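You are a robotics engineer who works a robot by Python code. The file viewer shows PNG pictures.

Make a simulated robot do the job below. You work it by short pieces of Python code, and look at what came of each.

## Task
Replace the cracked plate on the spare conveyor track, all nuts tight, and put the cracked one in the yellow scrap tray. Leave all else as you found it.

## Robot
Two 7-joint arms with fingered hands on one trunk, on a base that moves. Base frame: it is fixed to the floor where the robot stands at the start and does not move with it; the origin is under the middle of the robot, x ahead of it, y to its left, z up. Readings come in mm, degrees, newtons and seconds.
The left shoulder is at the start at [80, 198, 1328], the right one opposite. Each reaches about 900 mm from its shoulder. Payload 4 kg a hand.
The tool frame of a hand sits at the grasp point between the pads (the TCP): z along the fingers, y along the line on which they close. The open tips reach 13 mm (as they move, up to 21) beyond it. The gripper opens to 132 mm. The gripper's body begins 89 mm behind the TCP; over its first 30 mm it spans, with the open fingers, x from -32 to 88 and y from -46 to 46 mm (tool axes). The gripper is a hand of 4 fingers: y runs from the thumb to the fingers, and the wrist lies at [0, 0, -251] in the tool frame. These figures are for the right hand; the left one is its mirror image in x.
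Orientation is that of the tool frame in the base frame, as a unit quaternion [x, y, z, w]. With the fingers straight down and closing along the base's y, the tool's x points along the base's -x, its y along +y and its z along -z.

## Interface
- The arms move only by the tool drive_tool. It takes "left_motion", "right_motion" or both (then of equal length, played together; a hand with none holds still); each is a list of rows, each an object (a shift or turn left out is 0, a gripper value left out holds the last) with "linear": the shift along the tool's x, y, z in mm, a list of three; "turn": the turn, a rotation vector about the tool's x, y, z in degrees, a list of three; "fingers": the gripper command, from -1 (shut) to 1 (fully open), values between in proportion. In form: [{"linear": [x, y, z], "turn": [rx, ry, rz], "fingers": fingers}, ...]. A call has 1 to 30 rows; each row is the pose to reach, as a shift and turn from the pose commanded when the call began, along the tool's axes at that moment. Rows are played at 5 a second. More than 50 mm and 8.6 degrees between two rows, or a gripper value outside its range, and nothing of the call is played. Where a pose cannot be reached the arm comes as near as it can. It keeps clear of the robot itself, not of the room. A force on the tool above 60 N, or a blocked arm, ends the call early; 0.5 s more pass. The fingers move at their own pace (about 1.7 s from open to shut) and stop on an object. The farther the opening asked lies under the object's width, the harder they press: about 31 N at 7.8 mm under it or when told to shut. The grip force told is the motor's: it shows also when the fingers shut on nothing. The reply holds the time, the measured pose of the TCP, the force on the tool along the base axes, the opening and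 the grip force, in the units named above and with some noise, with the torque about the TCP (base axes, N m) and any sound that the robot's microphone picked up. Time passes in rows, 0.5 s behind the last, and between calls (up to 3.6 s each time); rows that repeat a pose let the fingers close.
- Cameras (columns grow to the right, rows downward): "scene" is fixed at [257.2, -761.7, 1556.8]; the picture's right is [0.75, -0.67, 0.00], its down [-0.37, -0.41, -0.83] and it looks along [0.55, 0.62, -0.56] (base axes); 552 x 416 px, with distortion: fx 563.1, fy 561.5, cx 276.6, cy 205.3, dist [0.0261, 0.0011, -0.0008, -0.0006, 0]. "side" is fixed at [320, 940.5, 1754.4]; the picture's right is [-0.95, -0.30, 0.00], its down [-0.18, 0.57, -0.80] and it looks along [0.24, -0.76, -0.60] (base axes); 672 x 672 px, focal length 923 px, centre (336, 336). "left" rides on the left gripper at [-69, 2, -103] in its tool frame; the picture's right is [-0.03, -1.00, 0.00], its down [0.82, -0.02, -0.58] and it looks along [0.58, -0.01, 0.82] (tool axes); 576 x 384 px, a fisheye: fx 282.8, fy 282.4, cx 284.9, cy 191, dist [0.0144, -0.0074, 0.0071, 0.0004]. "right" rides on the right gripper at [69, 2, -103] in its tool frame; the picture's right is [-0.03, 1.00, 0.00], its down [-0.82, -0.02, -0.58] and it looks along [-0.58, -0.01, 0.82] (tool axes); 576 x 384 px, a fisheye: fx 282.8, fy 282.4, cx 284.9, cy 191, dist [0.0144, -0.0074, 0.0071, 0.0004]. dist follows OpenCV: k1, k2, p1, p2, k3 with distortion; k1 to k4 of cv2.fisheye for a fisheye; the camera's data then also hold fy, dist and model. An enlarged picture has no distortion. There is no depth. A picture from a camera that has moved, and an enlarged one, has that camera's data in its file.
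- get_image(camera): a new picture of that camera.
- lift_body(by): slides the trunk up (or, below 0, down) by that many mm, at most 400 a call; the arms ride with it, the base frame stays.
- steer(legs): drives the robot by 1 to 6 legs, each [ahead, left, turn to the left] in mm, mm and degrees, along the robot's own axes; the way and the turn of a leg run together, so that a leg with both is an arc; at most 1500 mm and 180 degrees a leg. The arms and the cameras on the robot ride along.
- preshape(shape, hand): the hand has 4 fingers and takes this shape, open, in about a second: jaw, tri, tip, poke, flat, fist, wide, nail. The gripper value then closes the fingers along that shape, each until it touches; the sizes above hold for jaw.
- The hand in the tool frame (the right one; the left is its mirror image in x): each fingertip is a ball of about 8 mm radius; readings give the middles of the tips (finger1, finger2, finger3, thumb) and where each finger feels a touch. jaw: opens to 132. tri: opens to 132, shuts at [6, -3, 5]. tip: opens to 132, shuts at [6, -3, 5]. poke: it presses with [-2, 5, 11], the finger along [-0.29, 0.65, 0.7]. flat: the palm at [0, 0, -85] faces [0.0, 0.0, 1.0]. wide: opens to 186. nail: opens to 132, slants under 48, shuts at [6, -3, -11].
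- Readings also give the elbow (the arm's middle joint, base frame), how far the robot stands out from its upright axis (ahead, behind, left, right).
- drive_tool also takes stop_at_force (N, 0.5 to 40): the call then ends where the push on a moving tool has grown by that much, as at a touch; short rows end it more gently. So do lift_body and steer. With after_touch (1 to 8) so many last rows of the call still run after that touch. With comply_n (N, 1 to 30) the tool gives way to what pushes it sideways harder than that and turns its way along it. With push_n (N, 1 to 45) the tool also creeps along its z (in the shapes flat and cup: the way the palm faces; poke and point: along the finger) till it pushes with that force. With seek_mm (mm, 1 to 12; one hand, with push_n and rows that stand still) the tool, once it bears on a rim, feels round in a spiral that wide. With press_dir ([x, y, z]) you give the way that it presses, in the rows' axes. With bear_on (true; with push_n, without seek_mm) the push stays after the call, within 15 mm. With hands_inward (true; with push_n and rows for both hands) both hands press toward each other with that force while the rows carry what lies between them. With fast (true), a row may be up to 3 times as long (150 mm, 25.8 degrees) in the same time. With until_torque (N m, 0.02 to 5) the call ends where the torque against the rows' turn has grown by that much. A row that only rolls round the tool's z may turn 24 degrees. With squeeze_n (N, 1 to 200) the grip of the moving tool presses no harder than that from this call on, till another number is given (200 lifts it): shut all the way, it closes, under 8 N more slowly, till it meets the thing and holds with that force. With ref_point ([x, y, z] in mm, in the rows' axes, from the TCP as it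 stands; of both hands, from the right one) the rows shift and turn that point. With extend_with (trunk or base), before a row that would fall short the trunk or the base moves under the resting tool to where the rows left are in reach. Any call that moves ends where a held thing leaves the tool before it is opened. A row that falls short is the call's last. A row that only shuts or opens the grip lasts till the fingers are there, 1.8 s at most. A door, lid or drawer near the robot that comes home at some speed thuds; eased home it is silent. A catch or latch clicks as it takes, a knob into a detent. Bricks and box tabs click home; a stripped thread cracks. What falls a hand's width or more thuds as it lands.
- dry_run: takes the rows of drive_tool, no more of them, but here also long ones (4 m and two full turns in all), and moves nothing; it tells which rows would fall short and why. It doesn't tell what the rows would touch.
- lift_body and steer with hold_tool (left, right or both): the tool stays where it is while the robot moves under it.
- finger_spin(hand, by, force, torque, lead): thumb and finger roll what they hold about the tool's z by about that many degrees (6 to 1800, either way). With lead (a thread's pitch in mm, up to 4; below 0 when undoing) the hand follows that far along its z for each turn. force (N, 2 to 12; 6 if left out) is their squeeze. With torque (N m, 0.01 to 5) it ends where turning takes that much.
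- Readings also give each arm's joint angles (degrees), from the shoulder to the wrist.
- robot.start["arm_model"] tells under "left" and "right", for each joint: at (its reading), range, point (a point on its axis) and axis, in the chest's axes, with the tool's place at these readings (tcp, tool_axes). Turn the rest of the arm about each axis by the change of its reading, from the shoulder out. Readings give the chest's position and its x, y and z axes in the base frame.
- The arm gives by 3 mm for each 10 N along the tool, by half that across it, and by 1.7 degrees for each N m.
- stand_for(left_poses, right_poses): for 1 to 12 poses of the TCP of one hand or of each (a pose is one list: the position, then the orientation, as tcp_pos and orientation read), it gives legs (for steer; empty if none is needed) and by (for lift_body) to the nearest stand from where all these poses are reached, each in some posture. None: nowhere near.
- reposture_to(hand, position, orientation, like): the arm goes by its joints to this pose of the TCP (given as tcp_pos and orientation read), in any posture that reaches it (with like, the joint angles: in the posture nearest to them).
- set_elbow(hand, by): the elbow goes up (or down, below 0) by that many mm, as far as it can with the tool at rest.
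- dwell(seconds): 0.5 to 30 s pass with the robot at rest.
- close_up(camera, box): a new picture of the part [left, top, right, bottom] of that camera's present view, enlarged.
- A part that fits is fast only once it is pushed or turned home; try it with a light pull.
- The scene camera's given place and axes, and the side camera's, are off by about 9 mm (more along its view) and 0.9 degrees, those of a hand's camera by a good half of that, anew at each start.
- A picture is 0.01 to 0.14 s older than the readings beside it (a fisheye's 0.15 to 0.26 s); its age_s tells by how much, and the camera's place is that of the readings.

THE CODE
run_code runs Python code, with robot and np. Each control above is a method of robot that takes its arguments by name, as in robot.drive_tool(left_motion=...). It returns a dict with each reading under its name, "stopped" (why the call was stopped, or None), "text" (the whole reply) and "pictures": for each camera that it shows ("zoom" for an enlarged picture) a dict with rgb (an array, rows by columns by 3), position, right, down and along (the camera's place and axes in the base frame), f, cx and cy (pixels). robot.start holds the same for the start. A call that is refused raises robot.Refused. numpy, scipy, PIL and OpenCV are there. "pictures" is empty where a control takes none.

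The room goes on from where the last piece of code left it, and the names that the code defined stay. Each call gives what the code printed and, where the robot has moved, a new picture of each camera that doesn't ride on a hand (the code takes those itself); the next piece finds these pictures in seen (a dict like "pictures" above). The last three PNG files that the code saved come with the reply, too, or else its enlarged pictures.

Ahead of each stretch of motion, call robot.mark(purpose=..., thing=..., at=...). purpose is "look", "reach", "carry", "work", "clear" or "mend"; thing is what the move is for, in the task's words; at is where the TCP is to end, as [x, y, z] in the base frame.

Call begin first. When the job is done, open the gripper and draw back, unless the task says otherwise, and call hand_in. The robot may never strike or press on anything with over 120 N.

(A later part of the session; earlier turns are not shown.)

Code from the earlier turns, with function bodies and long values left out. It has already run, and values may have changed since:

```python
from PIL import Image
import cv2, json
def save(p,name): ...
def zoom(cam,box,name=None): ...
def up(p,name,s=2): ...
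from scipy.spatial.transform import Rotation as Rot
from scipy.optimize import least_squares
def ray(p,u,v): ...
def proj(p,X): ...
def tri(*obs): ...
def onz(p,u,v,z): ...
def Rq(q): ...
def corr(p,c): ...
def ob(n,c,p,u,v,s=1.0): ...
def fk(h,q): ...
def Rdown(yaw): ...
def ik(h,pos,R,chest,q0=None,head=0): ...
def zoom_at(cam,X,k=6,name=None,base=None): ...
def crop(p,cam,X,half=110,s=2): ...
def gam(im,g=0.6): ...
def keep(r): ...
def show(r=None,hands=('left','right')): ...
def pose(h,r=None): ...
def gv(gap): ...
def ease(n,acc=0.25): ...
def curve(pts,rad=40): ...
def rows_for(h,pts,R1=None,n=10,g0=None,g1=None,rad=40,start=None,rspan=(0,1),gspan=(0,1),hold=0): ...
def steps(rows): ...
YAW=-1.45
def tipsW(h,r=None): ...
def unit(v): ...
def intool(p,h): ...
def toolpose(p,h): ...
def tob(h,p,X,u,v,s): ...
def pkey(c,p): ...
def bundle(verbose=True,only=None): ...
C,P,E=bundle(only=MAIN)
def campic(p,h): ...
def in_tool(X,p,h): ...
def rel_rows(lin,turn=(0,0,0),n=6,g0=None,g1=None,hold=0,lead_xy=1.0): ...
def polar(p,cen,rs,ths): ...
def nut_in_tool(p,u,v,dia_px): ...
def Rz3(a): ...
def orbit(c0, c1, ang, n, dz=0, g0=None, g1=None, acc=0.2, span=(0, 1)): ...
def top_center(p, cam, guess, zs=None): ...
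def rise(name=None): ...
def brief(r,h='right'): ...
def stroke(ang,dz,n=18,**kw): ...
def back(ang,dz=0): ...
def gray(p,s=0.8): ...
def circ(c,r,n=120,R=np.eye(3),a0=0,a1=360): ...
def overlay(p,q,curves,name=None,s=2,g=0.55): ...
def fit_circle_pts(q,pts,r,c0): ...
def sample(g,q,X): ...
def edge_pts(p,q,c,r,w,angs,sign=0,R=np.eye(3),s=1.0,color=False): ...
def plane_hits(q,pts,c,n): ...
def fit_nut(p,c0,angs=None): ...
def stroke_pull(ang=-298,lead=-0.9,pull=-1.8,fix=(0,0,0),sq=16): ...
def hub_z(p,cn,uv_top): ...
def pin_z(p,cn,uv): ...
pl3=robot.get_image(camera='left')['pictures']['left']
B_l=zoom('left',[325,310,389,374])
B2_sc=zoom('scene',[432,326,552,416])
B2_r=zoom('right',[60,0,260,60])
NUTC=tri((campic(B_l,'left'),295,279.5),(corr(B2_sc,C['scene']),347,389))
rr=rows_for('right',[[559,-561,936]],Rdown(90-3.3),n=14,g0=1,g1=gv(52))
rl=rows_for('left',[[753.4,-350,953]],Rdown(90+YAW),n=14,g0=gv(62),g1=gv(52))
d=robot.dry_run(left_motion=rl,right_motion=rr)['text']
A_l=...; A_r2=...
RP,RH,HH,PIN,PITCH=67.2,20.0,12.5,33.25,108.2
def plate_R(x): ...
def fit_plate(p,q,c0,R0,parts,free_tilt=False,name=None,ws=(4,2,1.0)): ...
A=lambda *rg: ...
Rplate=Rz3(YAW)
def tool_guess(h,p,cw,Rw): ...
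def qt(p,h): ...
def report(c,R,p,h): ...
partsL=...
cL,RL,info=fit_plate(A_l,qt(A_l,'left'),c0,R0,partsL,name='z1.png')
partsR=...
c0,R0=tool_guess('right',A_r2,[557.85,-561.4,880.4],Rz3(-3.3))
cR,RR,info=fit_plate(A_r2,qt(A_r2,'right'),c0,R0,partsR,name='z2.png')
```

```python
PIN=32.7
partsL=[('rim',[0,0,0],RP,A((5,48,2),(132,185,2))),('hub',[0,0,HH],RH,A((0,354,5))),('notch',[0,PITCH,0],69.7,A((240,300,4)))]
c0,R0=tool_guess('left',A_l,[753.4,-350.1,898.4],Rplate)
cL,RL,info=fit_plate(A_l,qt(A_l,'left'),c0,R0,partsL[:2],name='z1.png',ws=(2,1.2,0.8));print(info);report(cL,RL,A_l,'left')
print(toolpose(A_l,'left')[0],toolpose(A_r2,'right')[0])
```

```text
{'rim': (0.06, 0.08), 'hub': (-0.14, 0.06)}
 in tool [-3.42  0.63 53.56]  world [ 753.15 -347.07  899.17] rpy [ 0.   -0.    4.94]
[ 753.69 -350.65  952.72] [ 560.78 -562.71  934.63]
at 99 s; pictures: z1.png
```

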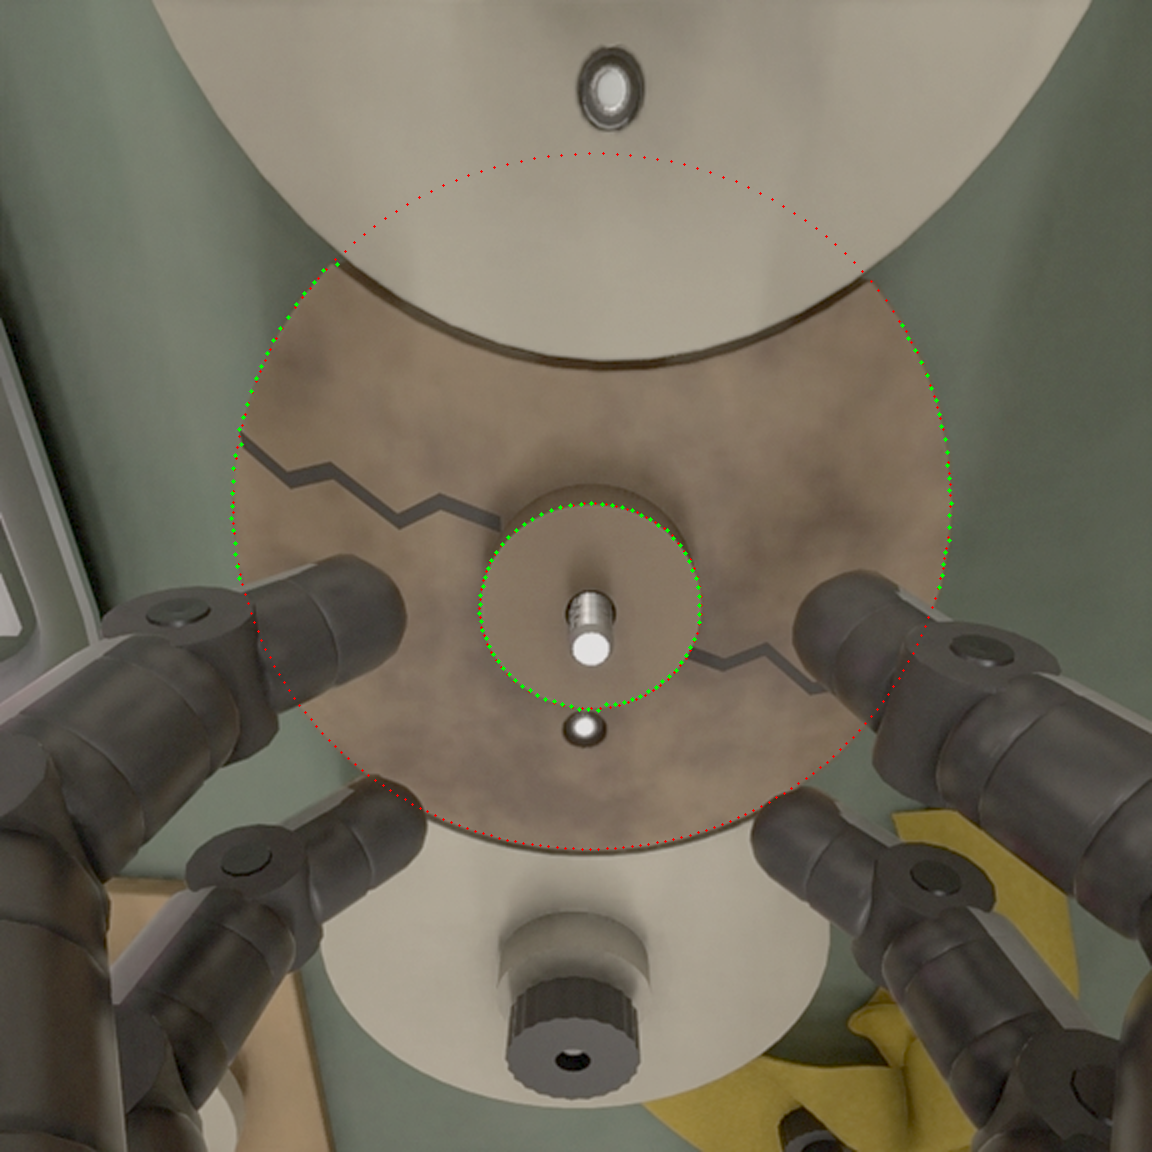

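```python
robot.mark(purpose='reach',thing='cracked plate and spare plate',at=[753.3,-349,912.5])
r=keep(robot.drive_tool(left_motion=rel_rows([-2.6,0.6,39.6],n=7,g0=gv(52),g1=gv(42),lead_xy=0.6),right_motion=rel_rows([-1.4,3.1,39.0],n=7,g0=gv(52),g1=gv(42),lead_xy=0.6)));show()
C_l=zoom('left',[150,20,420,290]);C_r=zoom('right',[150,20,420,290])
partsL=[('rim',[0,0,0],RP,A((15,48,2),(132,165,2))),('hub',[0,0,HH],RH,A((0,354,5)))]
cL,RL,info=fit_plate(C_l,qt(C_l,'left'),[-0.8,0,14],RL,partsL,name='z1.png',ws=(2.5,1.2,0.8));print(info);report(cL,RL,C_l,'left')
partsR=[('rim',[0,0,0],RP,A((200,340,3))),('hub',[0,0,HH],RH,A((0,354,6))),('bore',[0,0,HH],4.5,A((0,345,15))),('pin',[0,-PIN,0],4.5,A((0,345,15)))]
cR,RR,info=fit_plate(C_r,qt(C_r,'right'),[0,0,14],RR,partsR,name='z2.png',ws=(3,1.5,0.8));print(info);report(cR,RR,C_r,'right')
```

```text
t 100.5 stopped None base [166.5, -238.1, -0.2] chest [168.4, -240.4, 1276.9]
  left [752.8, -346.7, 915.1] rpy [ 0.   -0.16 88.62] F [-0.7, 1.2, 3.6] T [-0.03, 0.02, 0.02] gap 41.5 grip 0.0
    q [-30.7, 41.6, 30.6, 30.7, 133.5, 129.1, -16.8] elbow [489.5, -188.8, 1134.2] tips [[-18.0, 30.3, 6.1], [17.6, 30.6, 5.4], [17.4, -29.1, 6.3], [-18.3, -28.4, 5.8]]
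  right [556.1, -559.5, 896.0] rpy [-0.08  0.08 86.92] F [0.5, 0.0, 0.6] T [-0.01, 0.02, 0.0] gap 43.1 grip 0.1
    q [21.0, -37.4, 81.6, 71.7, 113.4, 155.5, -85.0] elbow [281.7, -449.3, 1050.2] tips [[18.4, 28.5, 4.7], [-17.7, 29.3, 4.9], [-18.6, -27.7, 5.3], [18.3, -29.1, 4.7]]
  extra {'left_touch': [[-17.9, 29.8, 14.7], [19.0, 29.8, 14.9], [18.4, -28.4, 14.3], None], "left joints allow a turn about the tool's z of": [160.0, -190.0], "right joints allow a turn about the tool's z of": [260.0, -30.0]}
{'rim': (0.12, 0.09), 'hub': (-0.12, 0.05)}
 in tool [ 2.18  1.35 15.59]  world [ 752.84 -348.65  898.08] rpy [-0.05 -0.    2.57]
{'rim': (0.04, 0.03), 'hub': (-0.17, 0.08), 'bore': (0.06, 0.08), 'pin': (0.23, 0.15)}
 in tool [ 0.46 -1.85 14.56]  world [ 557.86 -560.31  880.55] rpy [ 0.14  0.07 -3.64]
at 100 s; pictures: scene, side, z1.png, z2.png
```

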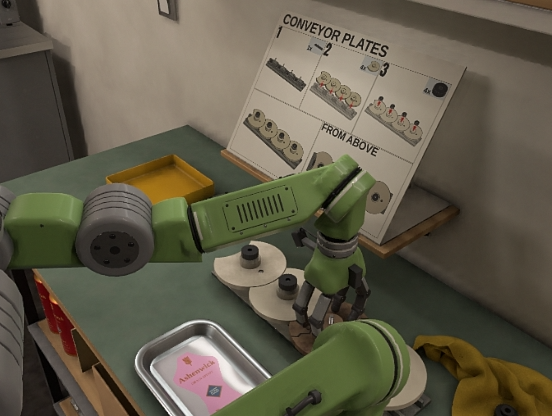

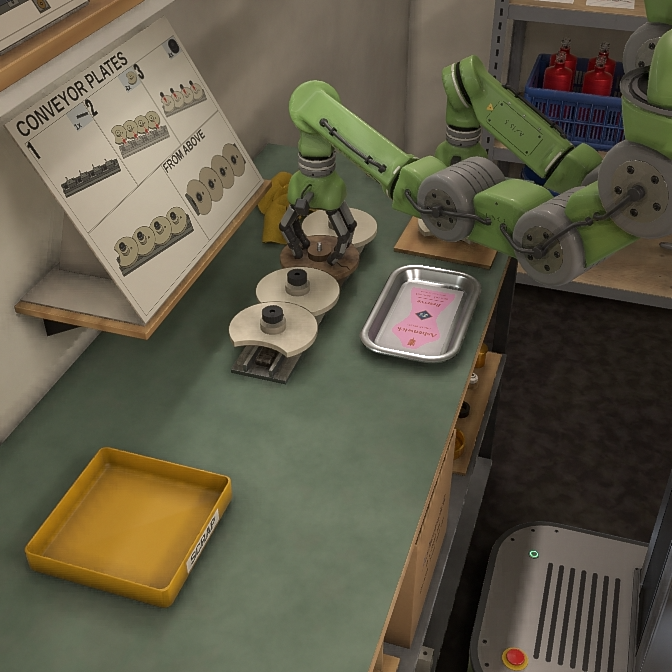

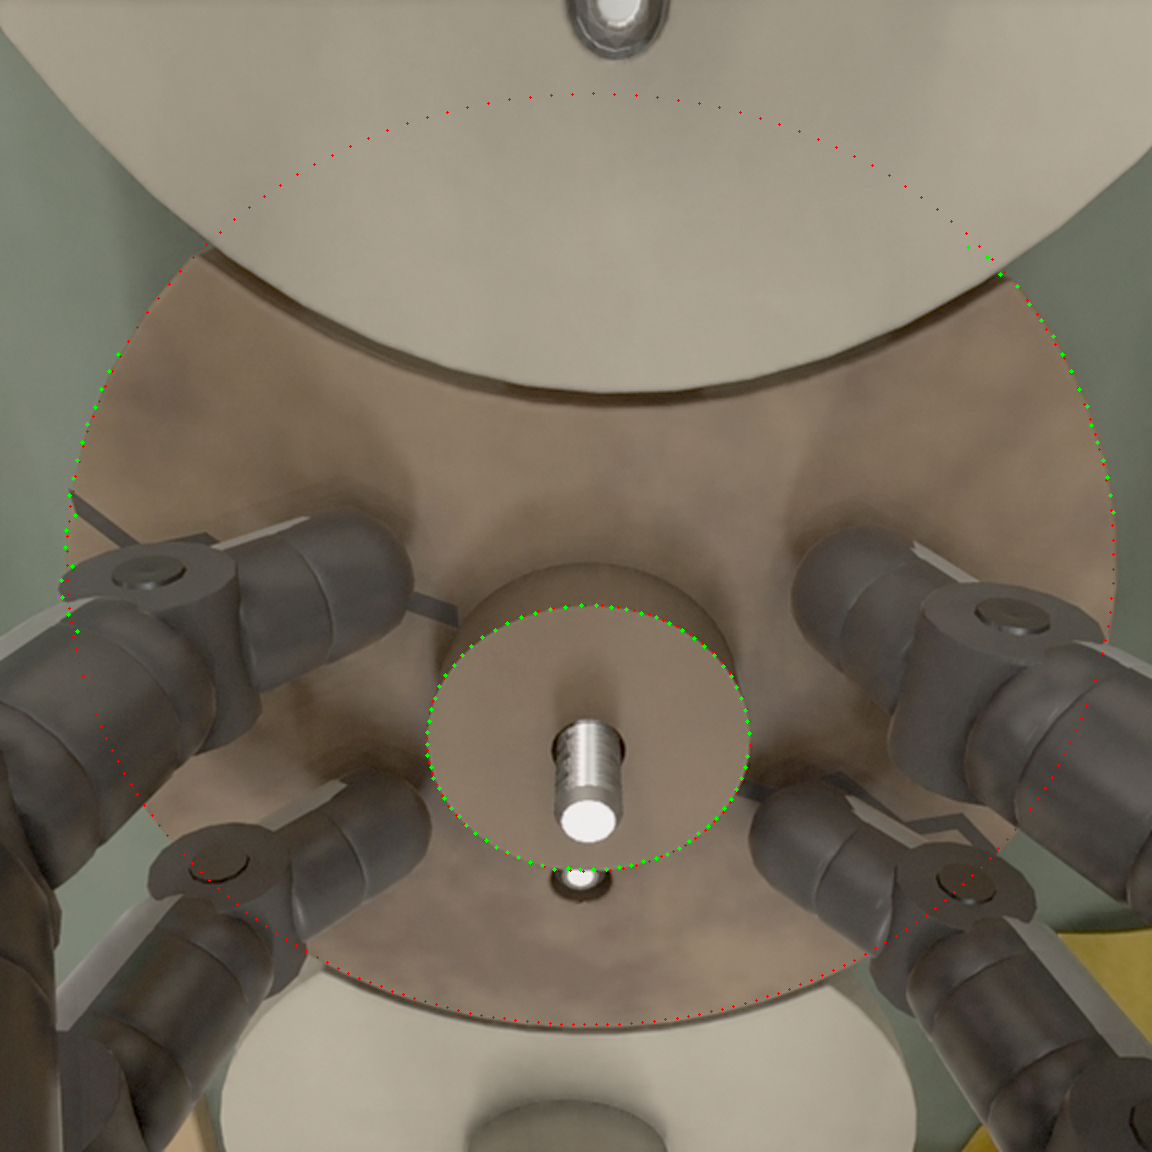

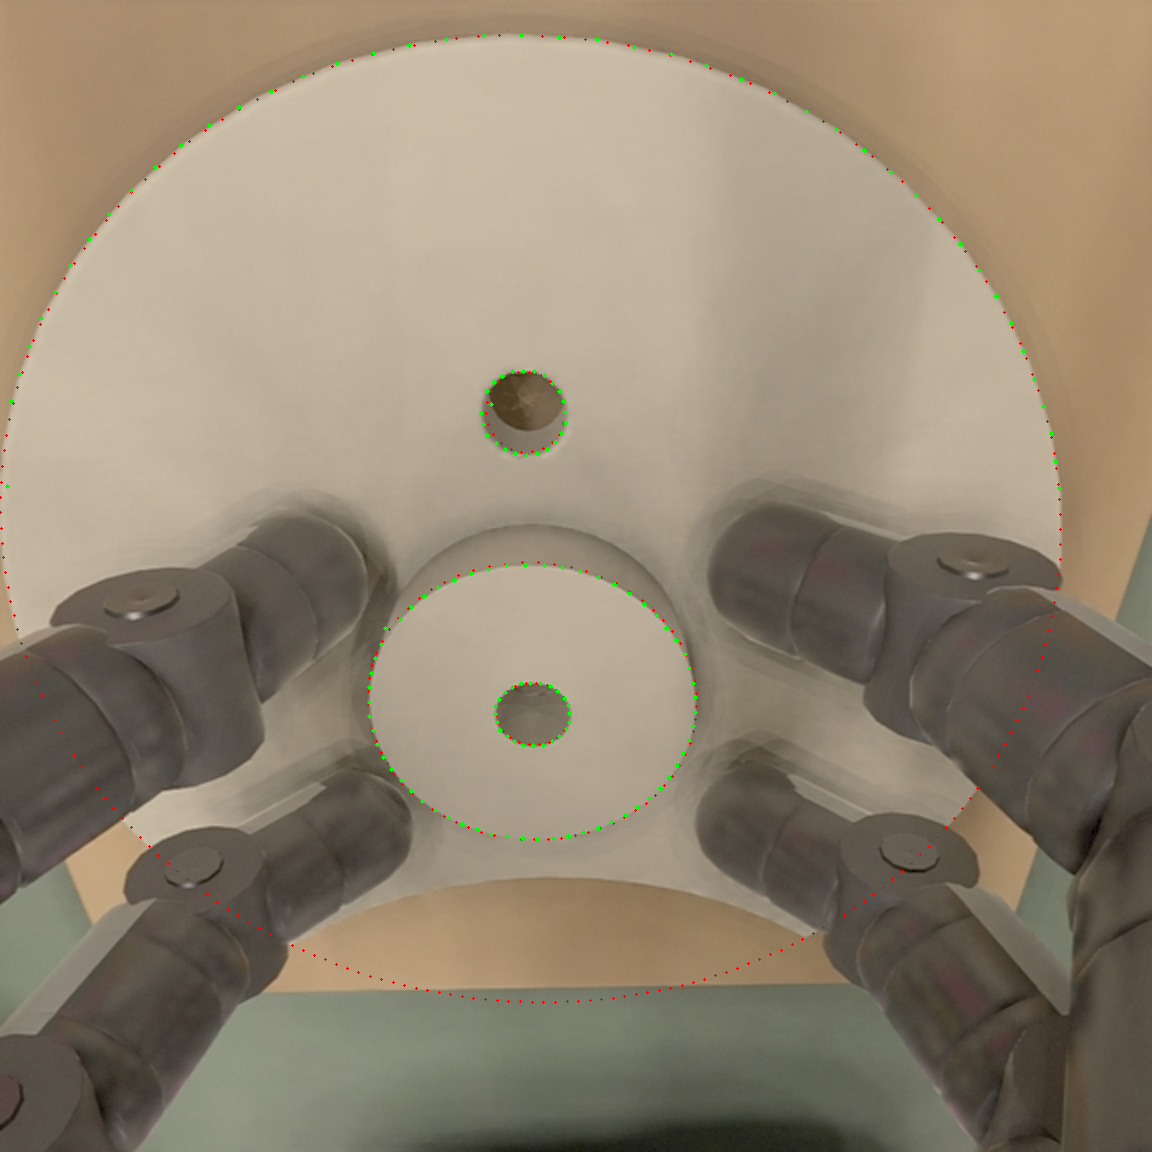

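```python
def close_rows(fix,g=36): return [{'linear':list(fix),'fingers':gv(g)},{'linear':list(fix),'fingers':-1},{'linear':list(fix),'fingers':-1},{'linear':list(fix),'fingers':-1}]
r=keep(robot.drive_tool(left_motion=close_rows([1.6,1.0,-0.3]),right_motion=close_rows([0.3,-1.3,0.4]),squeeze_n=18));show()
C_l=zoom('left',[150,20,420,290]);C_r=zoom('right',[150,20,420,290])
cL,RL,info=fit_plate(C_l,qt(C_l,'left'),[0.5,0,15],RL,partsL,name='z1.png',ws=(2.5,1.2,0.8));print(info);report(cL,RL,C_l,'left')
cR,RR,info=fit_plate(C_r,qt(C_r,'right'),[0,0,14],RR,partsR,name='z2.png',ws=(3,1.5,0.8));print(info);report(cR,RR,C_r,'right')
```

```text
t 102.3 stopped None base [166.5, -238.1, -0.2] chest [169.4, -242.2, 1275.8]
  left [751.7, -347.9, 913.1] rpy [ 0.08 -0.24 88.62] F [-1.6, -0.7, -0.3] T [-0.02, 0.0, 0.02] gap 25.7 grip 12.8
    q [-30.9, 41.4, 30.6, 30.8, 133.5, 129.1, -16.5] elbow [492.2, -187.6, 1132.8] tips [[-18.1, 15.8, 2.4], [17.7, 15.2, 3.6], [18.3, -18.0, 3.8], [-19.2, -17.4, 3.4]]
  right [557.4, -560.5, 894.6] rpy [-0.08  0.08 86.92] F [-0.3, -0.3, -0.3] T [0.02, 0.0, -0.03] gap 22.9 grip 12.4
    q [20.9, -36.9, 81.1, 71.5, 113.6, 155.3, -84.7] elbow [282.4, -453.5, 1046.6] tips [[17.9, 18.6, 3.6], [-17.9, 16.0, 4.2], [-18.2, -15.4, 4.2], [19.5, -15.4, 4.0]]
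  extra {'left_mean force': [-0.95, -0.27, -0.22], 'left_touch': [[-14.9, 10.9, 3.3], [15.2, 11.9, 3.4], [14.7, -13.0, 4.4], [-15.9, -13.1, 3.9]], 'right_mean force': [-0.07, 0.0, 0.65], 'right_touch': [[15.1, 14.2, 3.3], [-15.1, 11.6, 4.3], [-14.8, -12.0, 3.8], [16.0, -11.7, 3.9]], "left joints allow a turn about the tool's z of": [160.0, -190.0], "right joints allow a turn about the tool's z of": [260.0, -30.0]}
{'rim': (0.05, 0.11), 'hub': (-0.2, 0.18)}
 in tool [-0.39 -0.54 13.86]  world [ 754.57 -348.79  899.57] rpy [ 0.07  0.06 -5.4 ]
{'rim': (0.03, 0.05), 'hub': (-0.29, 0.18), 'bore': (0.09, 0.07), 'pin': (0.15, 0.16)}
 in tool [ 0.58  0.65 12.83]  world [ 558.07 -561.86  880.78] rpy [ 0.05  0.04 -4.98]
at 102 s; pictures: scene, side, z1.png, z2.png
```

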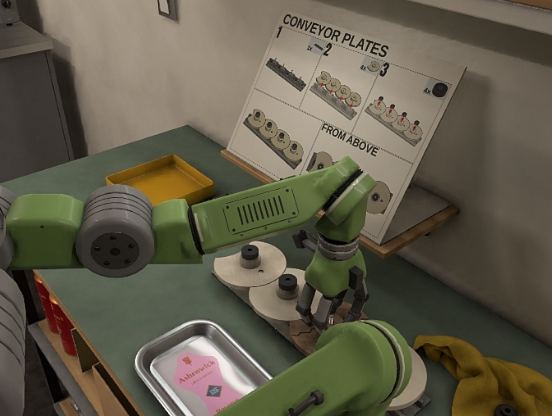

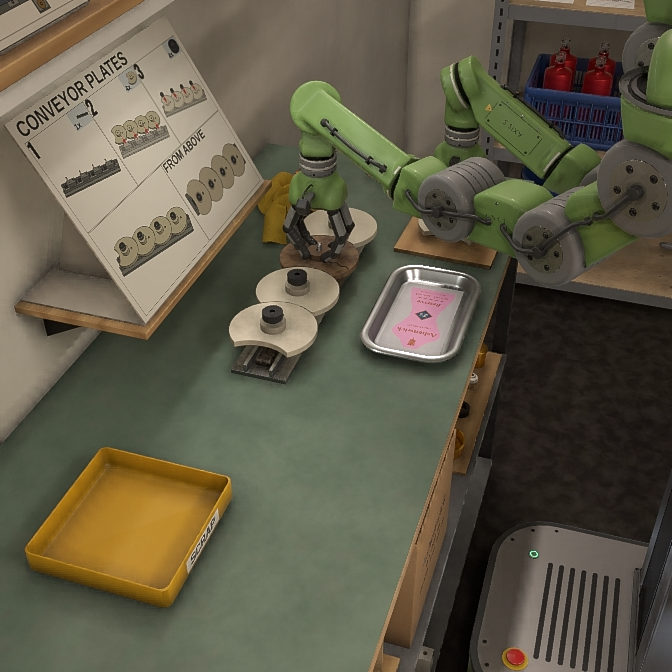

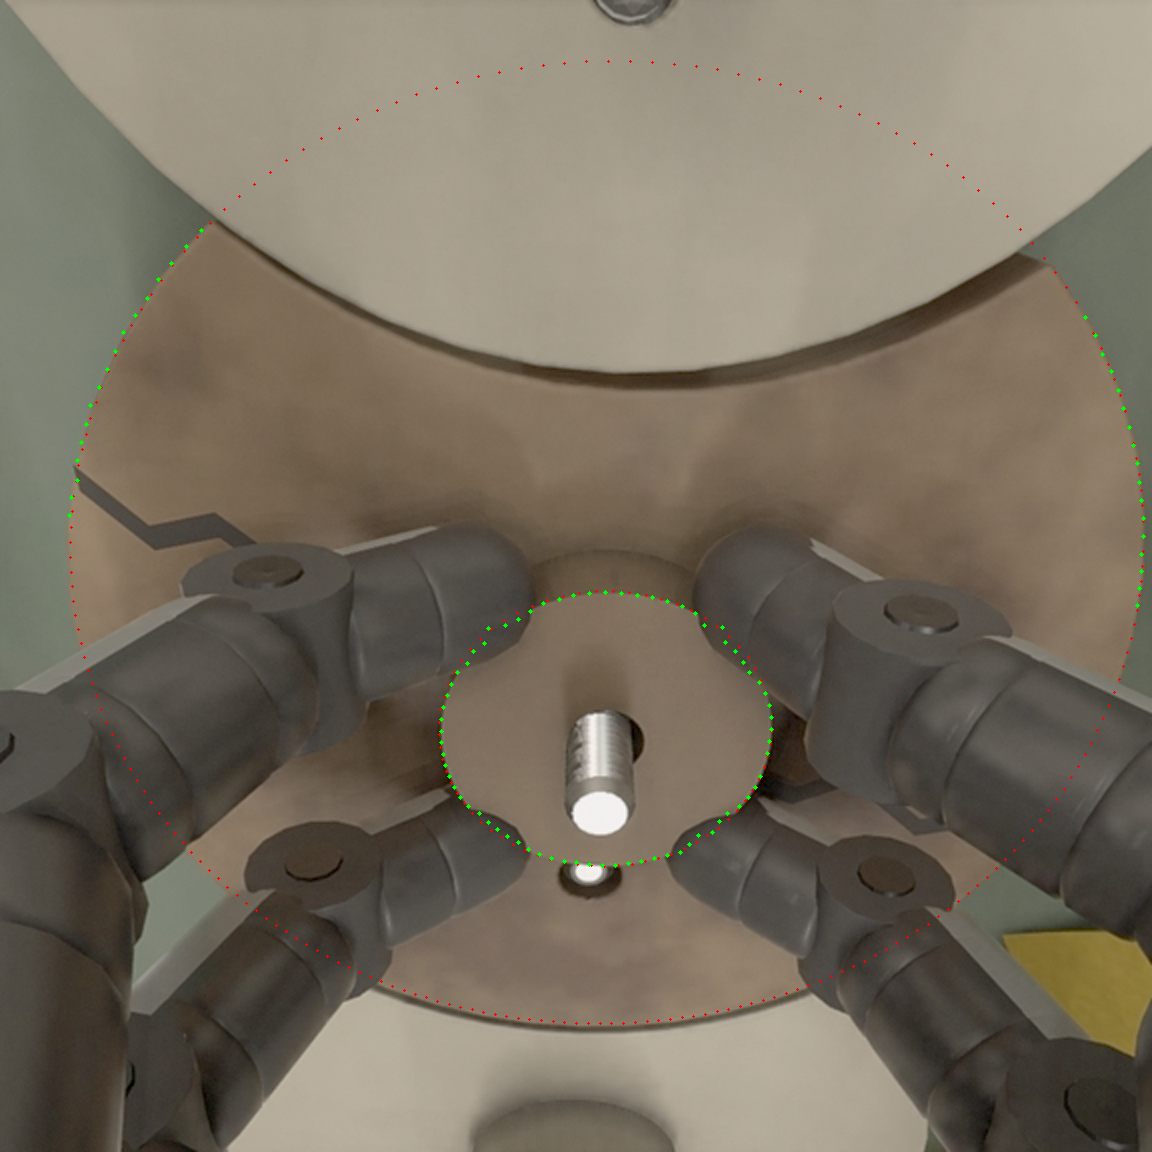

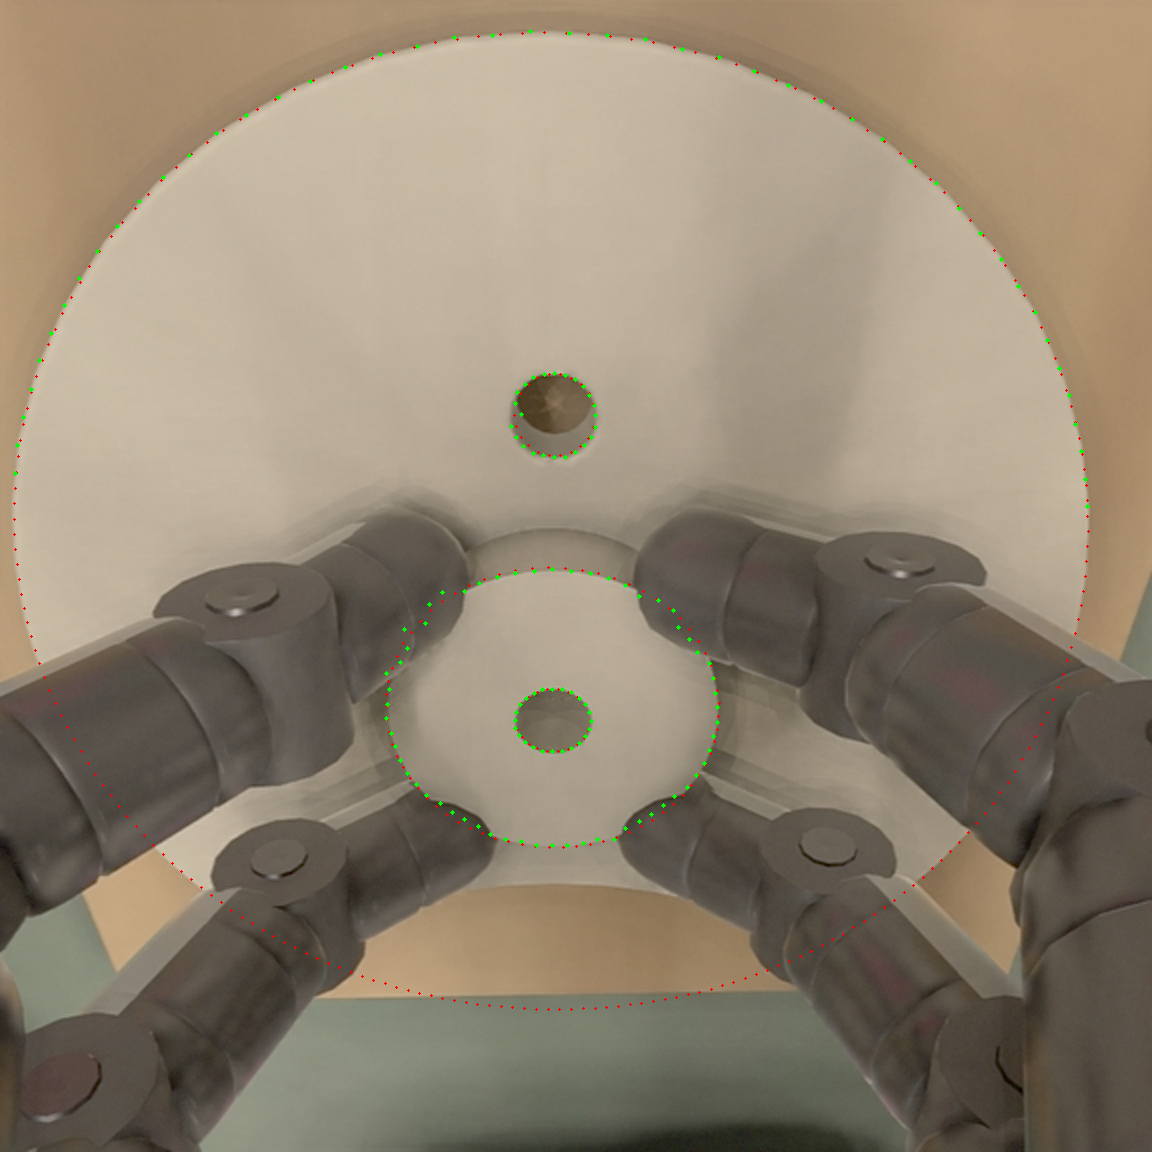

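```python
robot.mark(purpose='carry',thing='cracked plate',at=[753,-349,950])
r=keep(robot.drive_tool(left_motion=rel_rows([0,0,-36],n=8),stop_at_force=10));show()
D_l=zoom('left',[150,20,420,290])
cL,RL,info=fit_plate(D_l,qt(D_l,'left'),cL,RL,partsL,free_tilt=True,name='z1.png',ws=(2.5,1.2,0.8));print(info);report(cL,RL,D_l,'left')
zoom('side',[265,185,377,297],'z2.png');
```

```text
t 104.3 stopped None base [166.5, -238.1, -0.2] chest [169.7, -242.2, 1275.8]
  left [751.3, -349.1, 950.1] rpy [ 0.08 -0.24 88.62] F [-0.2, 0.8, -1.6] T [0.02, 0.0, 0.0] gap 24.9 grip 18.1
    q [-30.9, 41.8, 35.9, 28.8, 129.3, 135.3, -20.7] elbow [489.6, -191.0, 1150.0] tips [[-18.1, 15.8, 2.4], [17.9, 15.7, 3.7], [17.8, -17.2, 3.6], [-18.8, -17.2, 4.6]]
  right [557.6, -560.5, 894.7] rpy [-0.08  0.08 86.92] F [0.0, 0.1, -1.1] T [0.0, 0.02, 0.0] gap 23.2 grip 12.2
    q [20.9, -36.9, 81.1, 71.7, 113.6, 155.3, -84.7] elbow [282.4, -453.5, 1046.6] tips [[17.9, 18.6, 3.6], [-17.9, 16.0, 4.2], [-18.2, -15.4, 4.2], [19.5, -15.4, 4.0]]
  extra {'left_touch': [[-14.9, 12.0, 2.6], [16.6, 12.7, 3.9], [14.7, -12.8, 4.0], [-16.6, -12.9, 4.6]], 'right_touch': [[15.5, 13.6, 4.1], [-15.0, 12.0, 3.6], [-15.2, -10.5, 4.5], [14.4, -11.9, 4.1]], "left joints allow a turn about the tool's z of": [160.0, -200.0]}
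{'rim': (0.02, 0.1), 'hub': (-0.09, 0.14)}
 in tool [-0.33 -0.55 13.87]  world [ 752.67 -347.53  935.42] rpy [  0.74   0.18 -14.23]
at 104 s; pictures: scene, side, z1.png, z2.png
```

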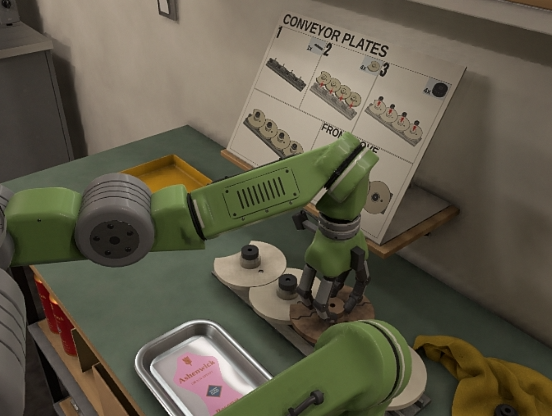

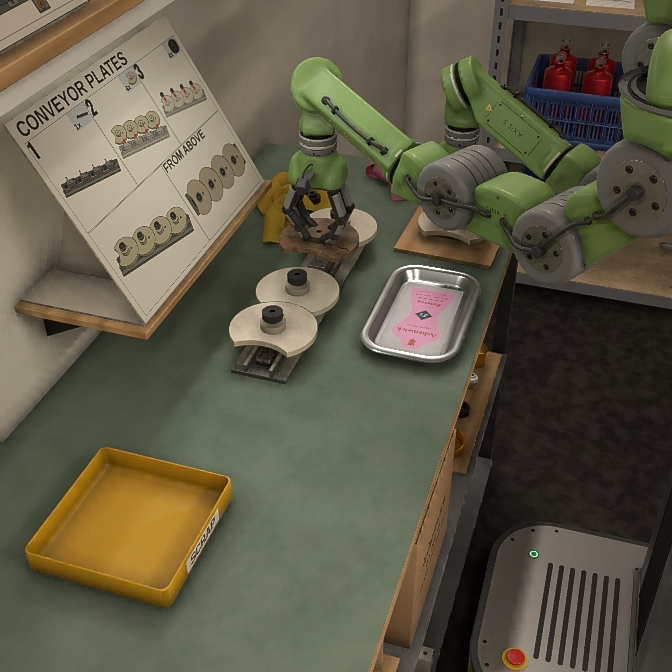

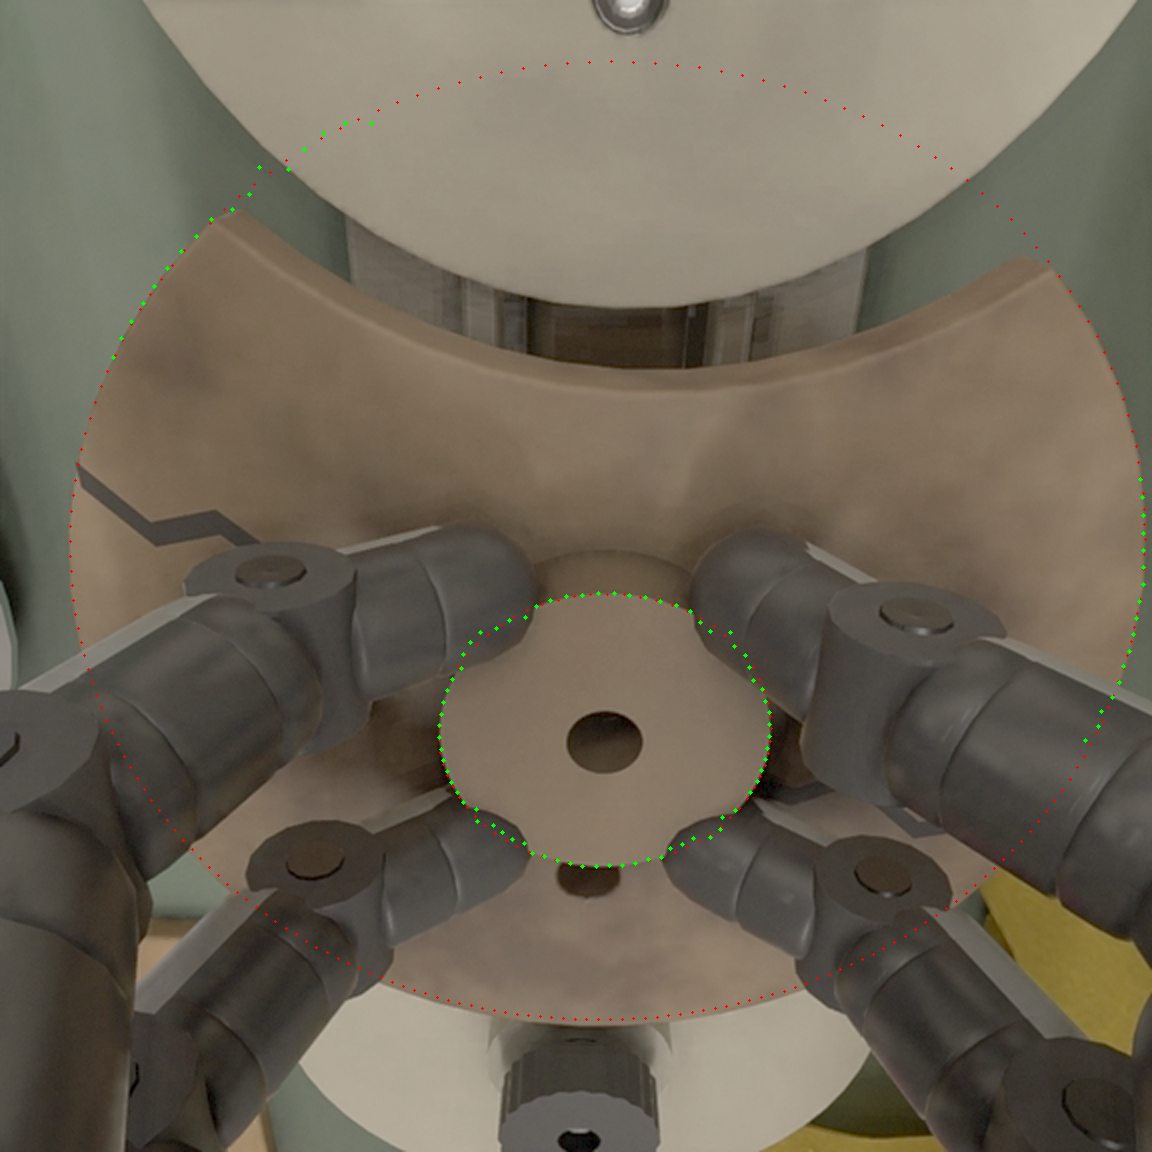

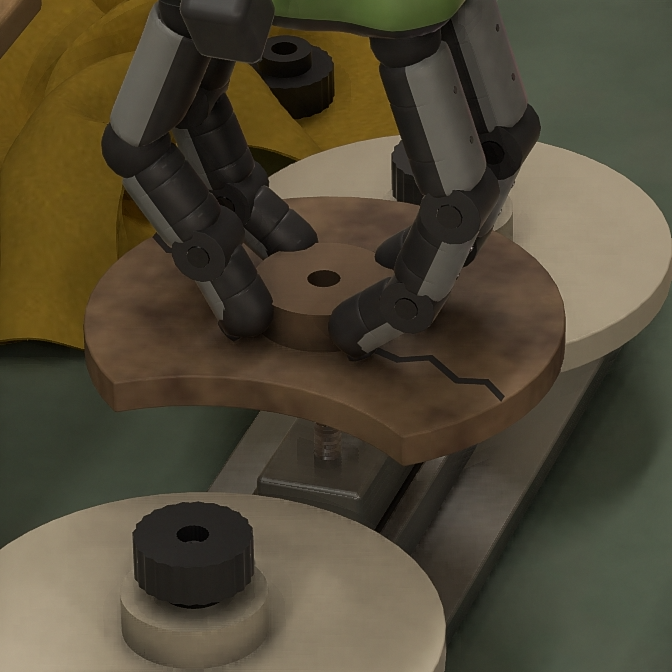

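```python
yawR=Rot.from_matrix(pose('right')[1]@np.diag([-1.,1,-1])).as_euler('xyz',degrees=True)[2]
N=26
rl=rows_for('left',[[751,-349,982],[750,-100,982],[770,170,965],[794,251,928]],Rdown(90+YAW),n=N,rad=60,hold=1)
pR=pose('right')[0]
rr=rows_for('right',[pR+[0,0,32],[650,-500,972],[752.5,-350,972]],Rdown(yawR+3.5),n=N,rad=70,hold=1)
print(steps(rl),steps(rr))
d=robot.dry_run(left_motion=rl,right_motion=rr)['text'];print(d)
if 'short' not in d:
    robot.mark(purpose='carry',thing='cracked plate and spare plate',at=[794,251,928])
    r=keep(robot.drive_tool(left_motion=rl,right_motion=rr));show()
    E_l=zoom('left',[115,0,455,340],'z1.png');E_r=zoom('right',[115,0,455,340],'z2.png')
    E_si=zoom('side',[265,185,377,297],'z3.png')
```

```text
(np.float64(30.9), np.float64(0.0)) (np.float64(15.8), np.float64(0.2))
every row is in reach
left fingertips at the last pose, as now bent (base frame): [[781.0, 269.0, 923.0], [779.0, 233.0, 922.0], [812.0, 232.0, 922.0], [813.0, 269.0, 922.0]]
right fingertips at the last pose, as now bent (base frame): [[736.0, -367.0, 969.0], [737.0, -331.0, 969.0], [768.0, -331.0, 969.0], [770.0, -368.0, 969.0]]
t 111.0 stopped None base [166.5, -238.1, -0.2] chest [171.3, -238.8, 1273.3]
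  left [795.0, 250.0, 924.9] rpy [ 0.24  0.08 88.54] F [0.2, 0.2, -2.5] T [0.01, 0.0, -0.02] gap 24.6 grip 18.3
    q [28.7, 55.4, 23.1, 18.2, 139.7, 119.2, -70.2] elbow [519.8, 104.8, 1182.1] tips [[-18.1, 15.8, 2.4], [17.9, 15.7, 3.7], [17.8, -17.2, 3.6], [-18.8, -17.2, 4.6]]
  right [753.2, -350.4, 972.9] rpy [ 0.16  0.16 90.41] F [0.1, 0.4, -2.1] T [0.02, 0.04, -0.06] gap 22.3 grip 18.5
    q [-10.2, 17.8, 62.8, 35.9, 111.1, 158.0, -59.5] elbow [464.1, -400.3, 1122.4] tips [[17.9, 18.6, 3.6], [-18.7, 14.9, 4.2], [-18.2, -15.4, 4.2], [19.5, -15.4, 4.0]]
  extra {'left_touch': [[-15.5, 11.1, 3.1], [15.3, 11.7, 4.4], [16.1, -13.0, 3.8], [-16.1, -13.2, 3.1]], 'right_touch': [[15.4, 13.5, 3.7], [-15.0, 10.8, 3.8], [-13.8, -12.2, 4.3], [16.2, -12.3, 4.2]], "left joints allow a turn about the tool's z of": [100.0, -240.0], "right joints allow a turn about the tool's z of": [230.0, -130.0]}
at 111 s; pictures: scene, side, z1.png, z2.png, z3.png
```

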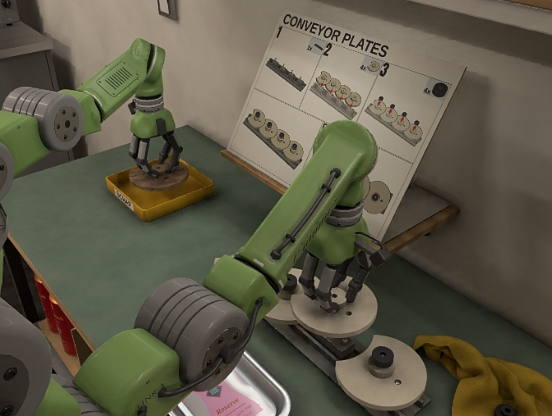

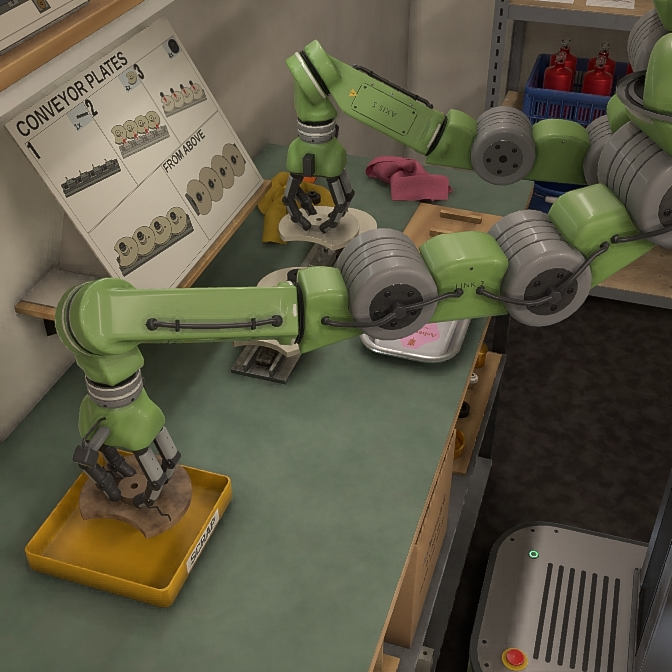

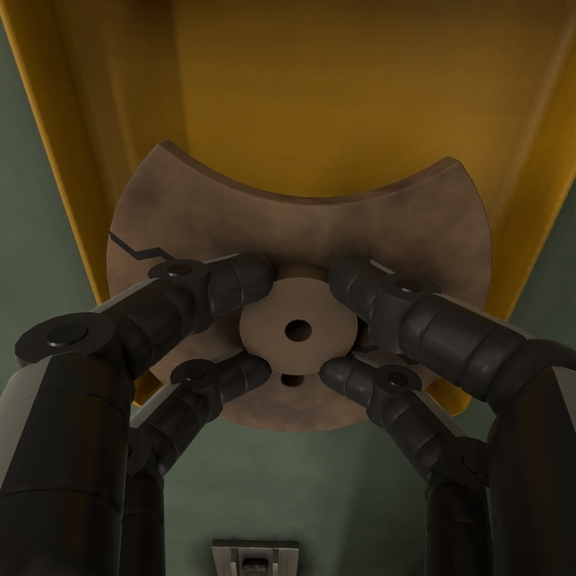

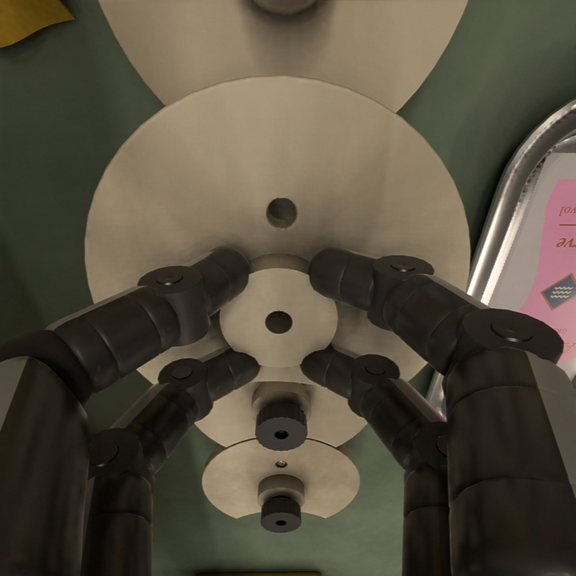

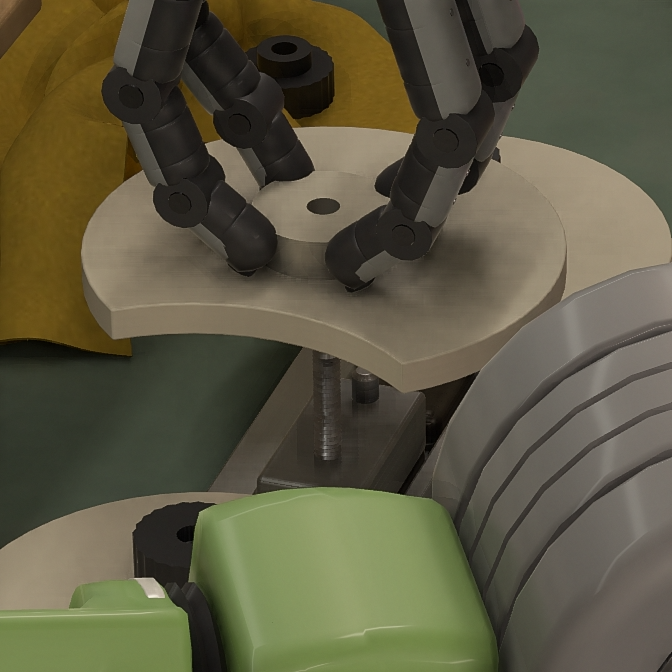

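```python
q=corr(E_l,C['left'])
for uv in [(20,50),(90,285),(136,404),(466,412),(520,300),(570,192)]: print(onz(q,*uv,882))
t,R=toolpose(E_l,'left');print('plate',t+R@cL)
print(robot.dry_run(left_motion=rel_rows([0,0,56],n=8))['text'])
```

```text
[710.74 327.1  882.  ]
[705.78 245.91 882.  ]
[707.2  170.22 882.  ]
[896.62 164.92 882.  ]
[899.14 238.99 882.  ]
[899.94 285.58 882.  ]
plate [797.42 250.59 911.33]
every row is in reach
left fingertips at the last pose, as now bent (base frame): [[781.0, 269.0, 867.0], [779.0, 233.0, 866.0], [812.0, 232.0, 866.0], [814.0, 269.0, 866.0]]
at 111 s; pictures: scene, side
```

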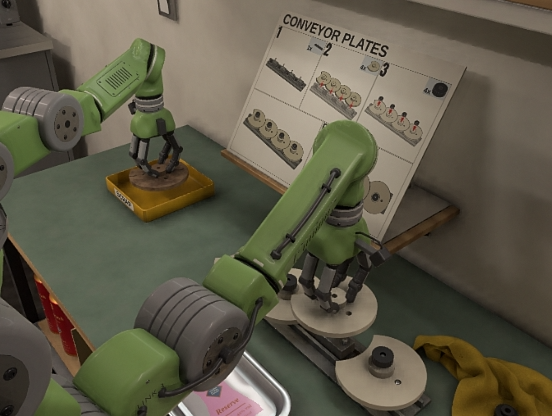

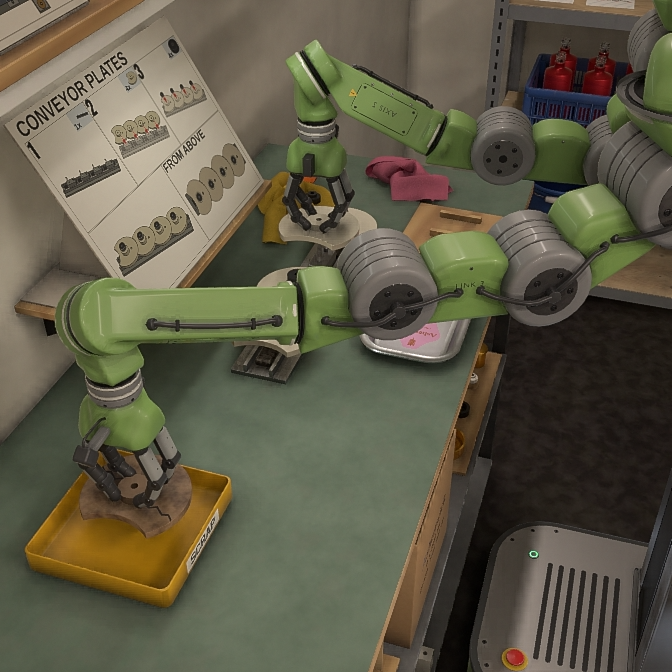

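```python
robot.mark(purpose='carry',thing='cracked plate',at=[795,253,873])
r=keep(robot.drive_tool(left_motion=rel_rows([-3,0,57],n=10,lead_xy=0.4),stop_at_force=3.5));show()
zoom('side',[10,420,250,660],'z1.png');
```

```text
t 113.9 stopped stopped in row 9 (left hand): the force on the tool changed by as much as was asked; the commanded pose now lies on the row's line, as far along as the tool got base [166.5, -238.1, -0.2] chest [171.8, -238.3, 1273.3]
  left [797.3, 252.4, 876.9] rpy [ 0.24  0.25 88.54] F [0.5, 0.3, -2.2] T [0.0, -0.02, 0.0] gap 24.6 grip 17.8
    q [28.8, 58.2, 12.9, 19.6, 144.4, 110.3, -65.6] elbow [522.0, 107.6, 1163.4] tips [[-18.1, 15.8, 2.4], [17.9, 15.7, 3.7], [17.8, -17.2, 3.6], [-18.8, -17.2, 4.6]]
  right [753.9, -349.5, 971.8] rpy [ 0.24  0.24 90.41] F [0.0, -0.5, -1.7] T [0.05, -0.04, 0.0] gap 22.0 grip 17.7
    q [-10.2, 17.8, 62.8, 35.9, 111.1, 158.0, -59.4] elbow [461.3, -401.1, 1123.8] tips [[17.9, 18.6, 3.6], [-18.7, 14.9, 4.2], [-18.2, -15.4, 4.2], [19.5, -15.4, 4.0]]
  extra {'left_touch': [[-14.3, 11.0, 2.7], [15.7, 11.6, 4.1], [16.4, -13.5, 4.4], [-15.7, -12.2, 4.0]], 'right_touch': [[16.3, 14.0, 4.2], [-15.1, 11.9, 4.0], [-14.2, -12.1, 3.9], [15.8, -12.1, 3.8]], "left joints allow a turn about the tool's z of": [110.0, -240.0], 'stopped in row 9 (left hand)': "the force on the tool changed by as much as was asked; the commanded pose now lies on the row's line, as far along as the tool got"}
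at 114 s; pictures: scene, side, z1.png
```

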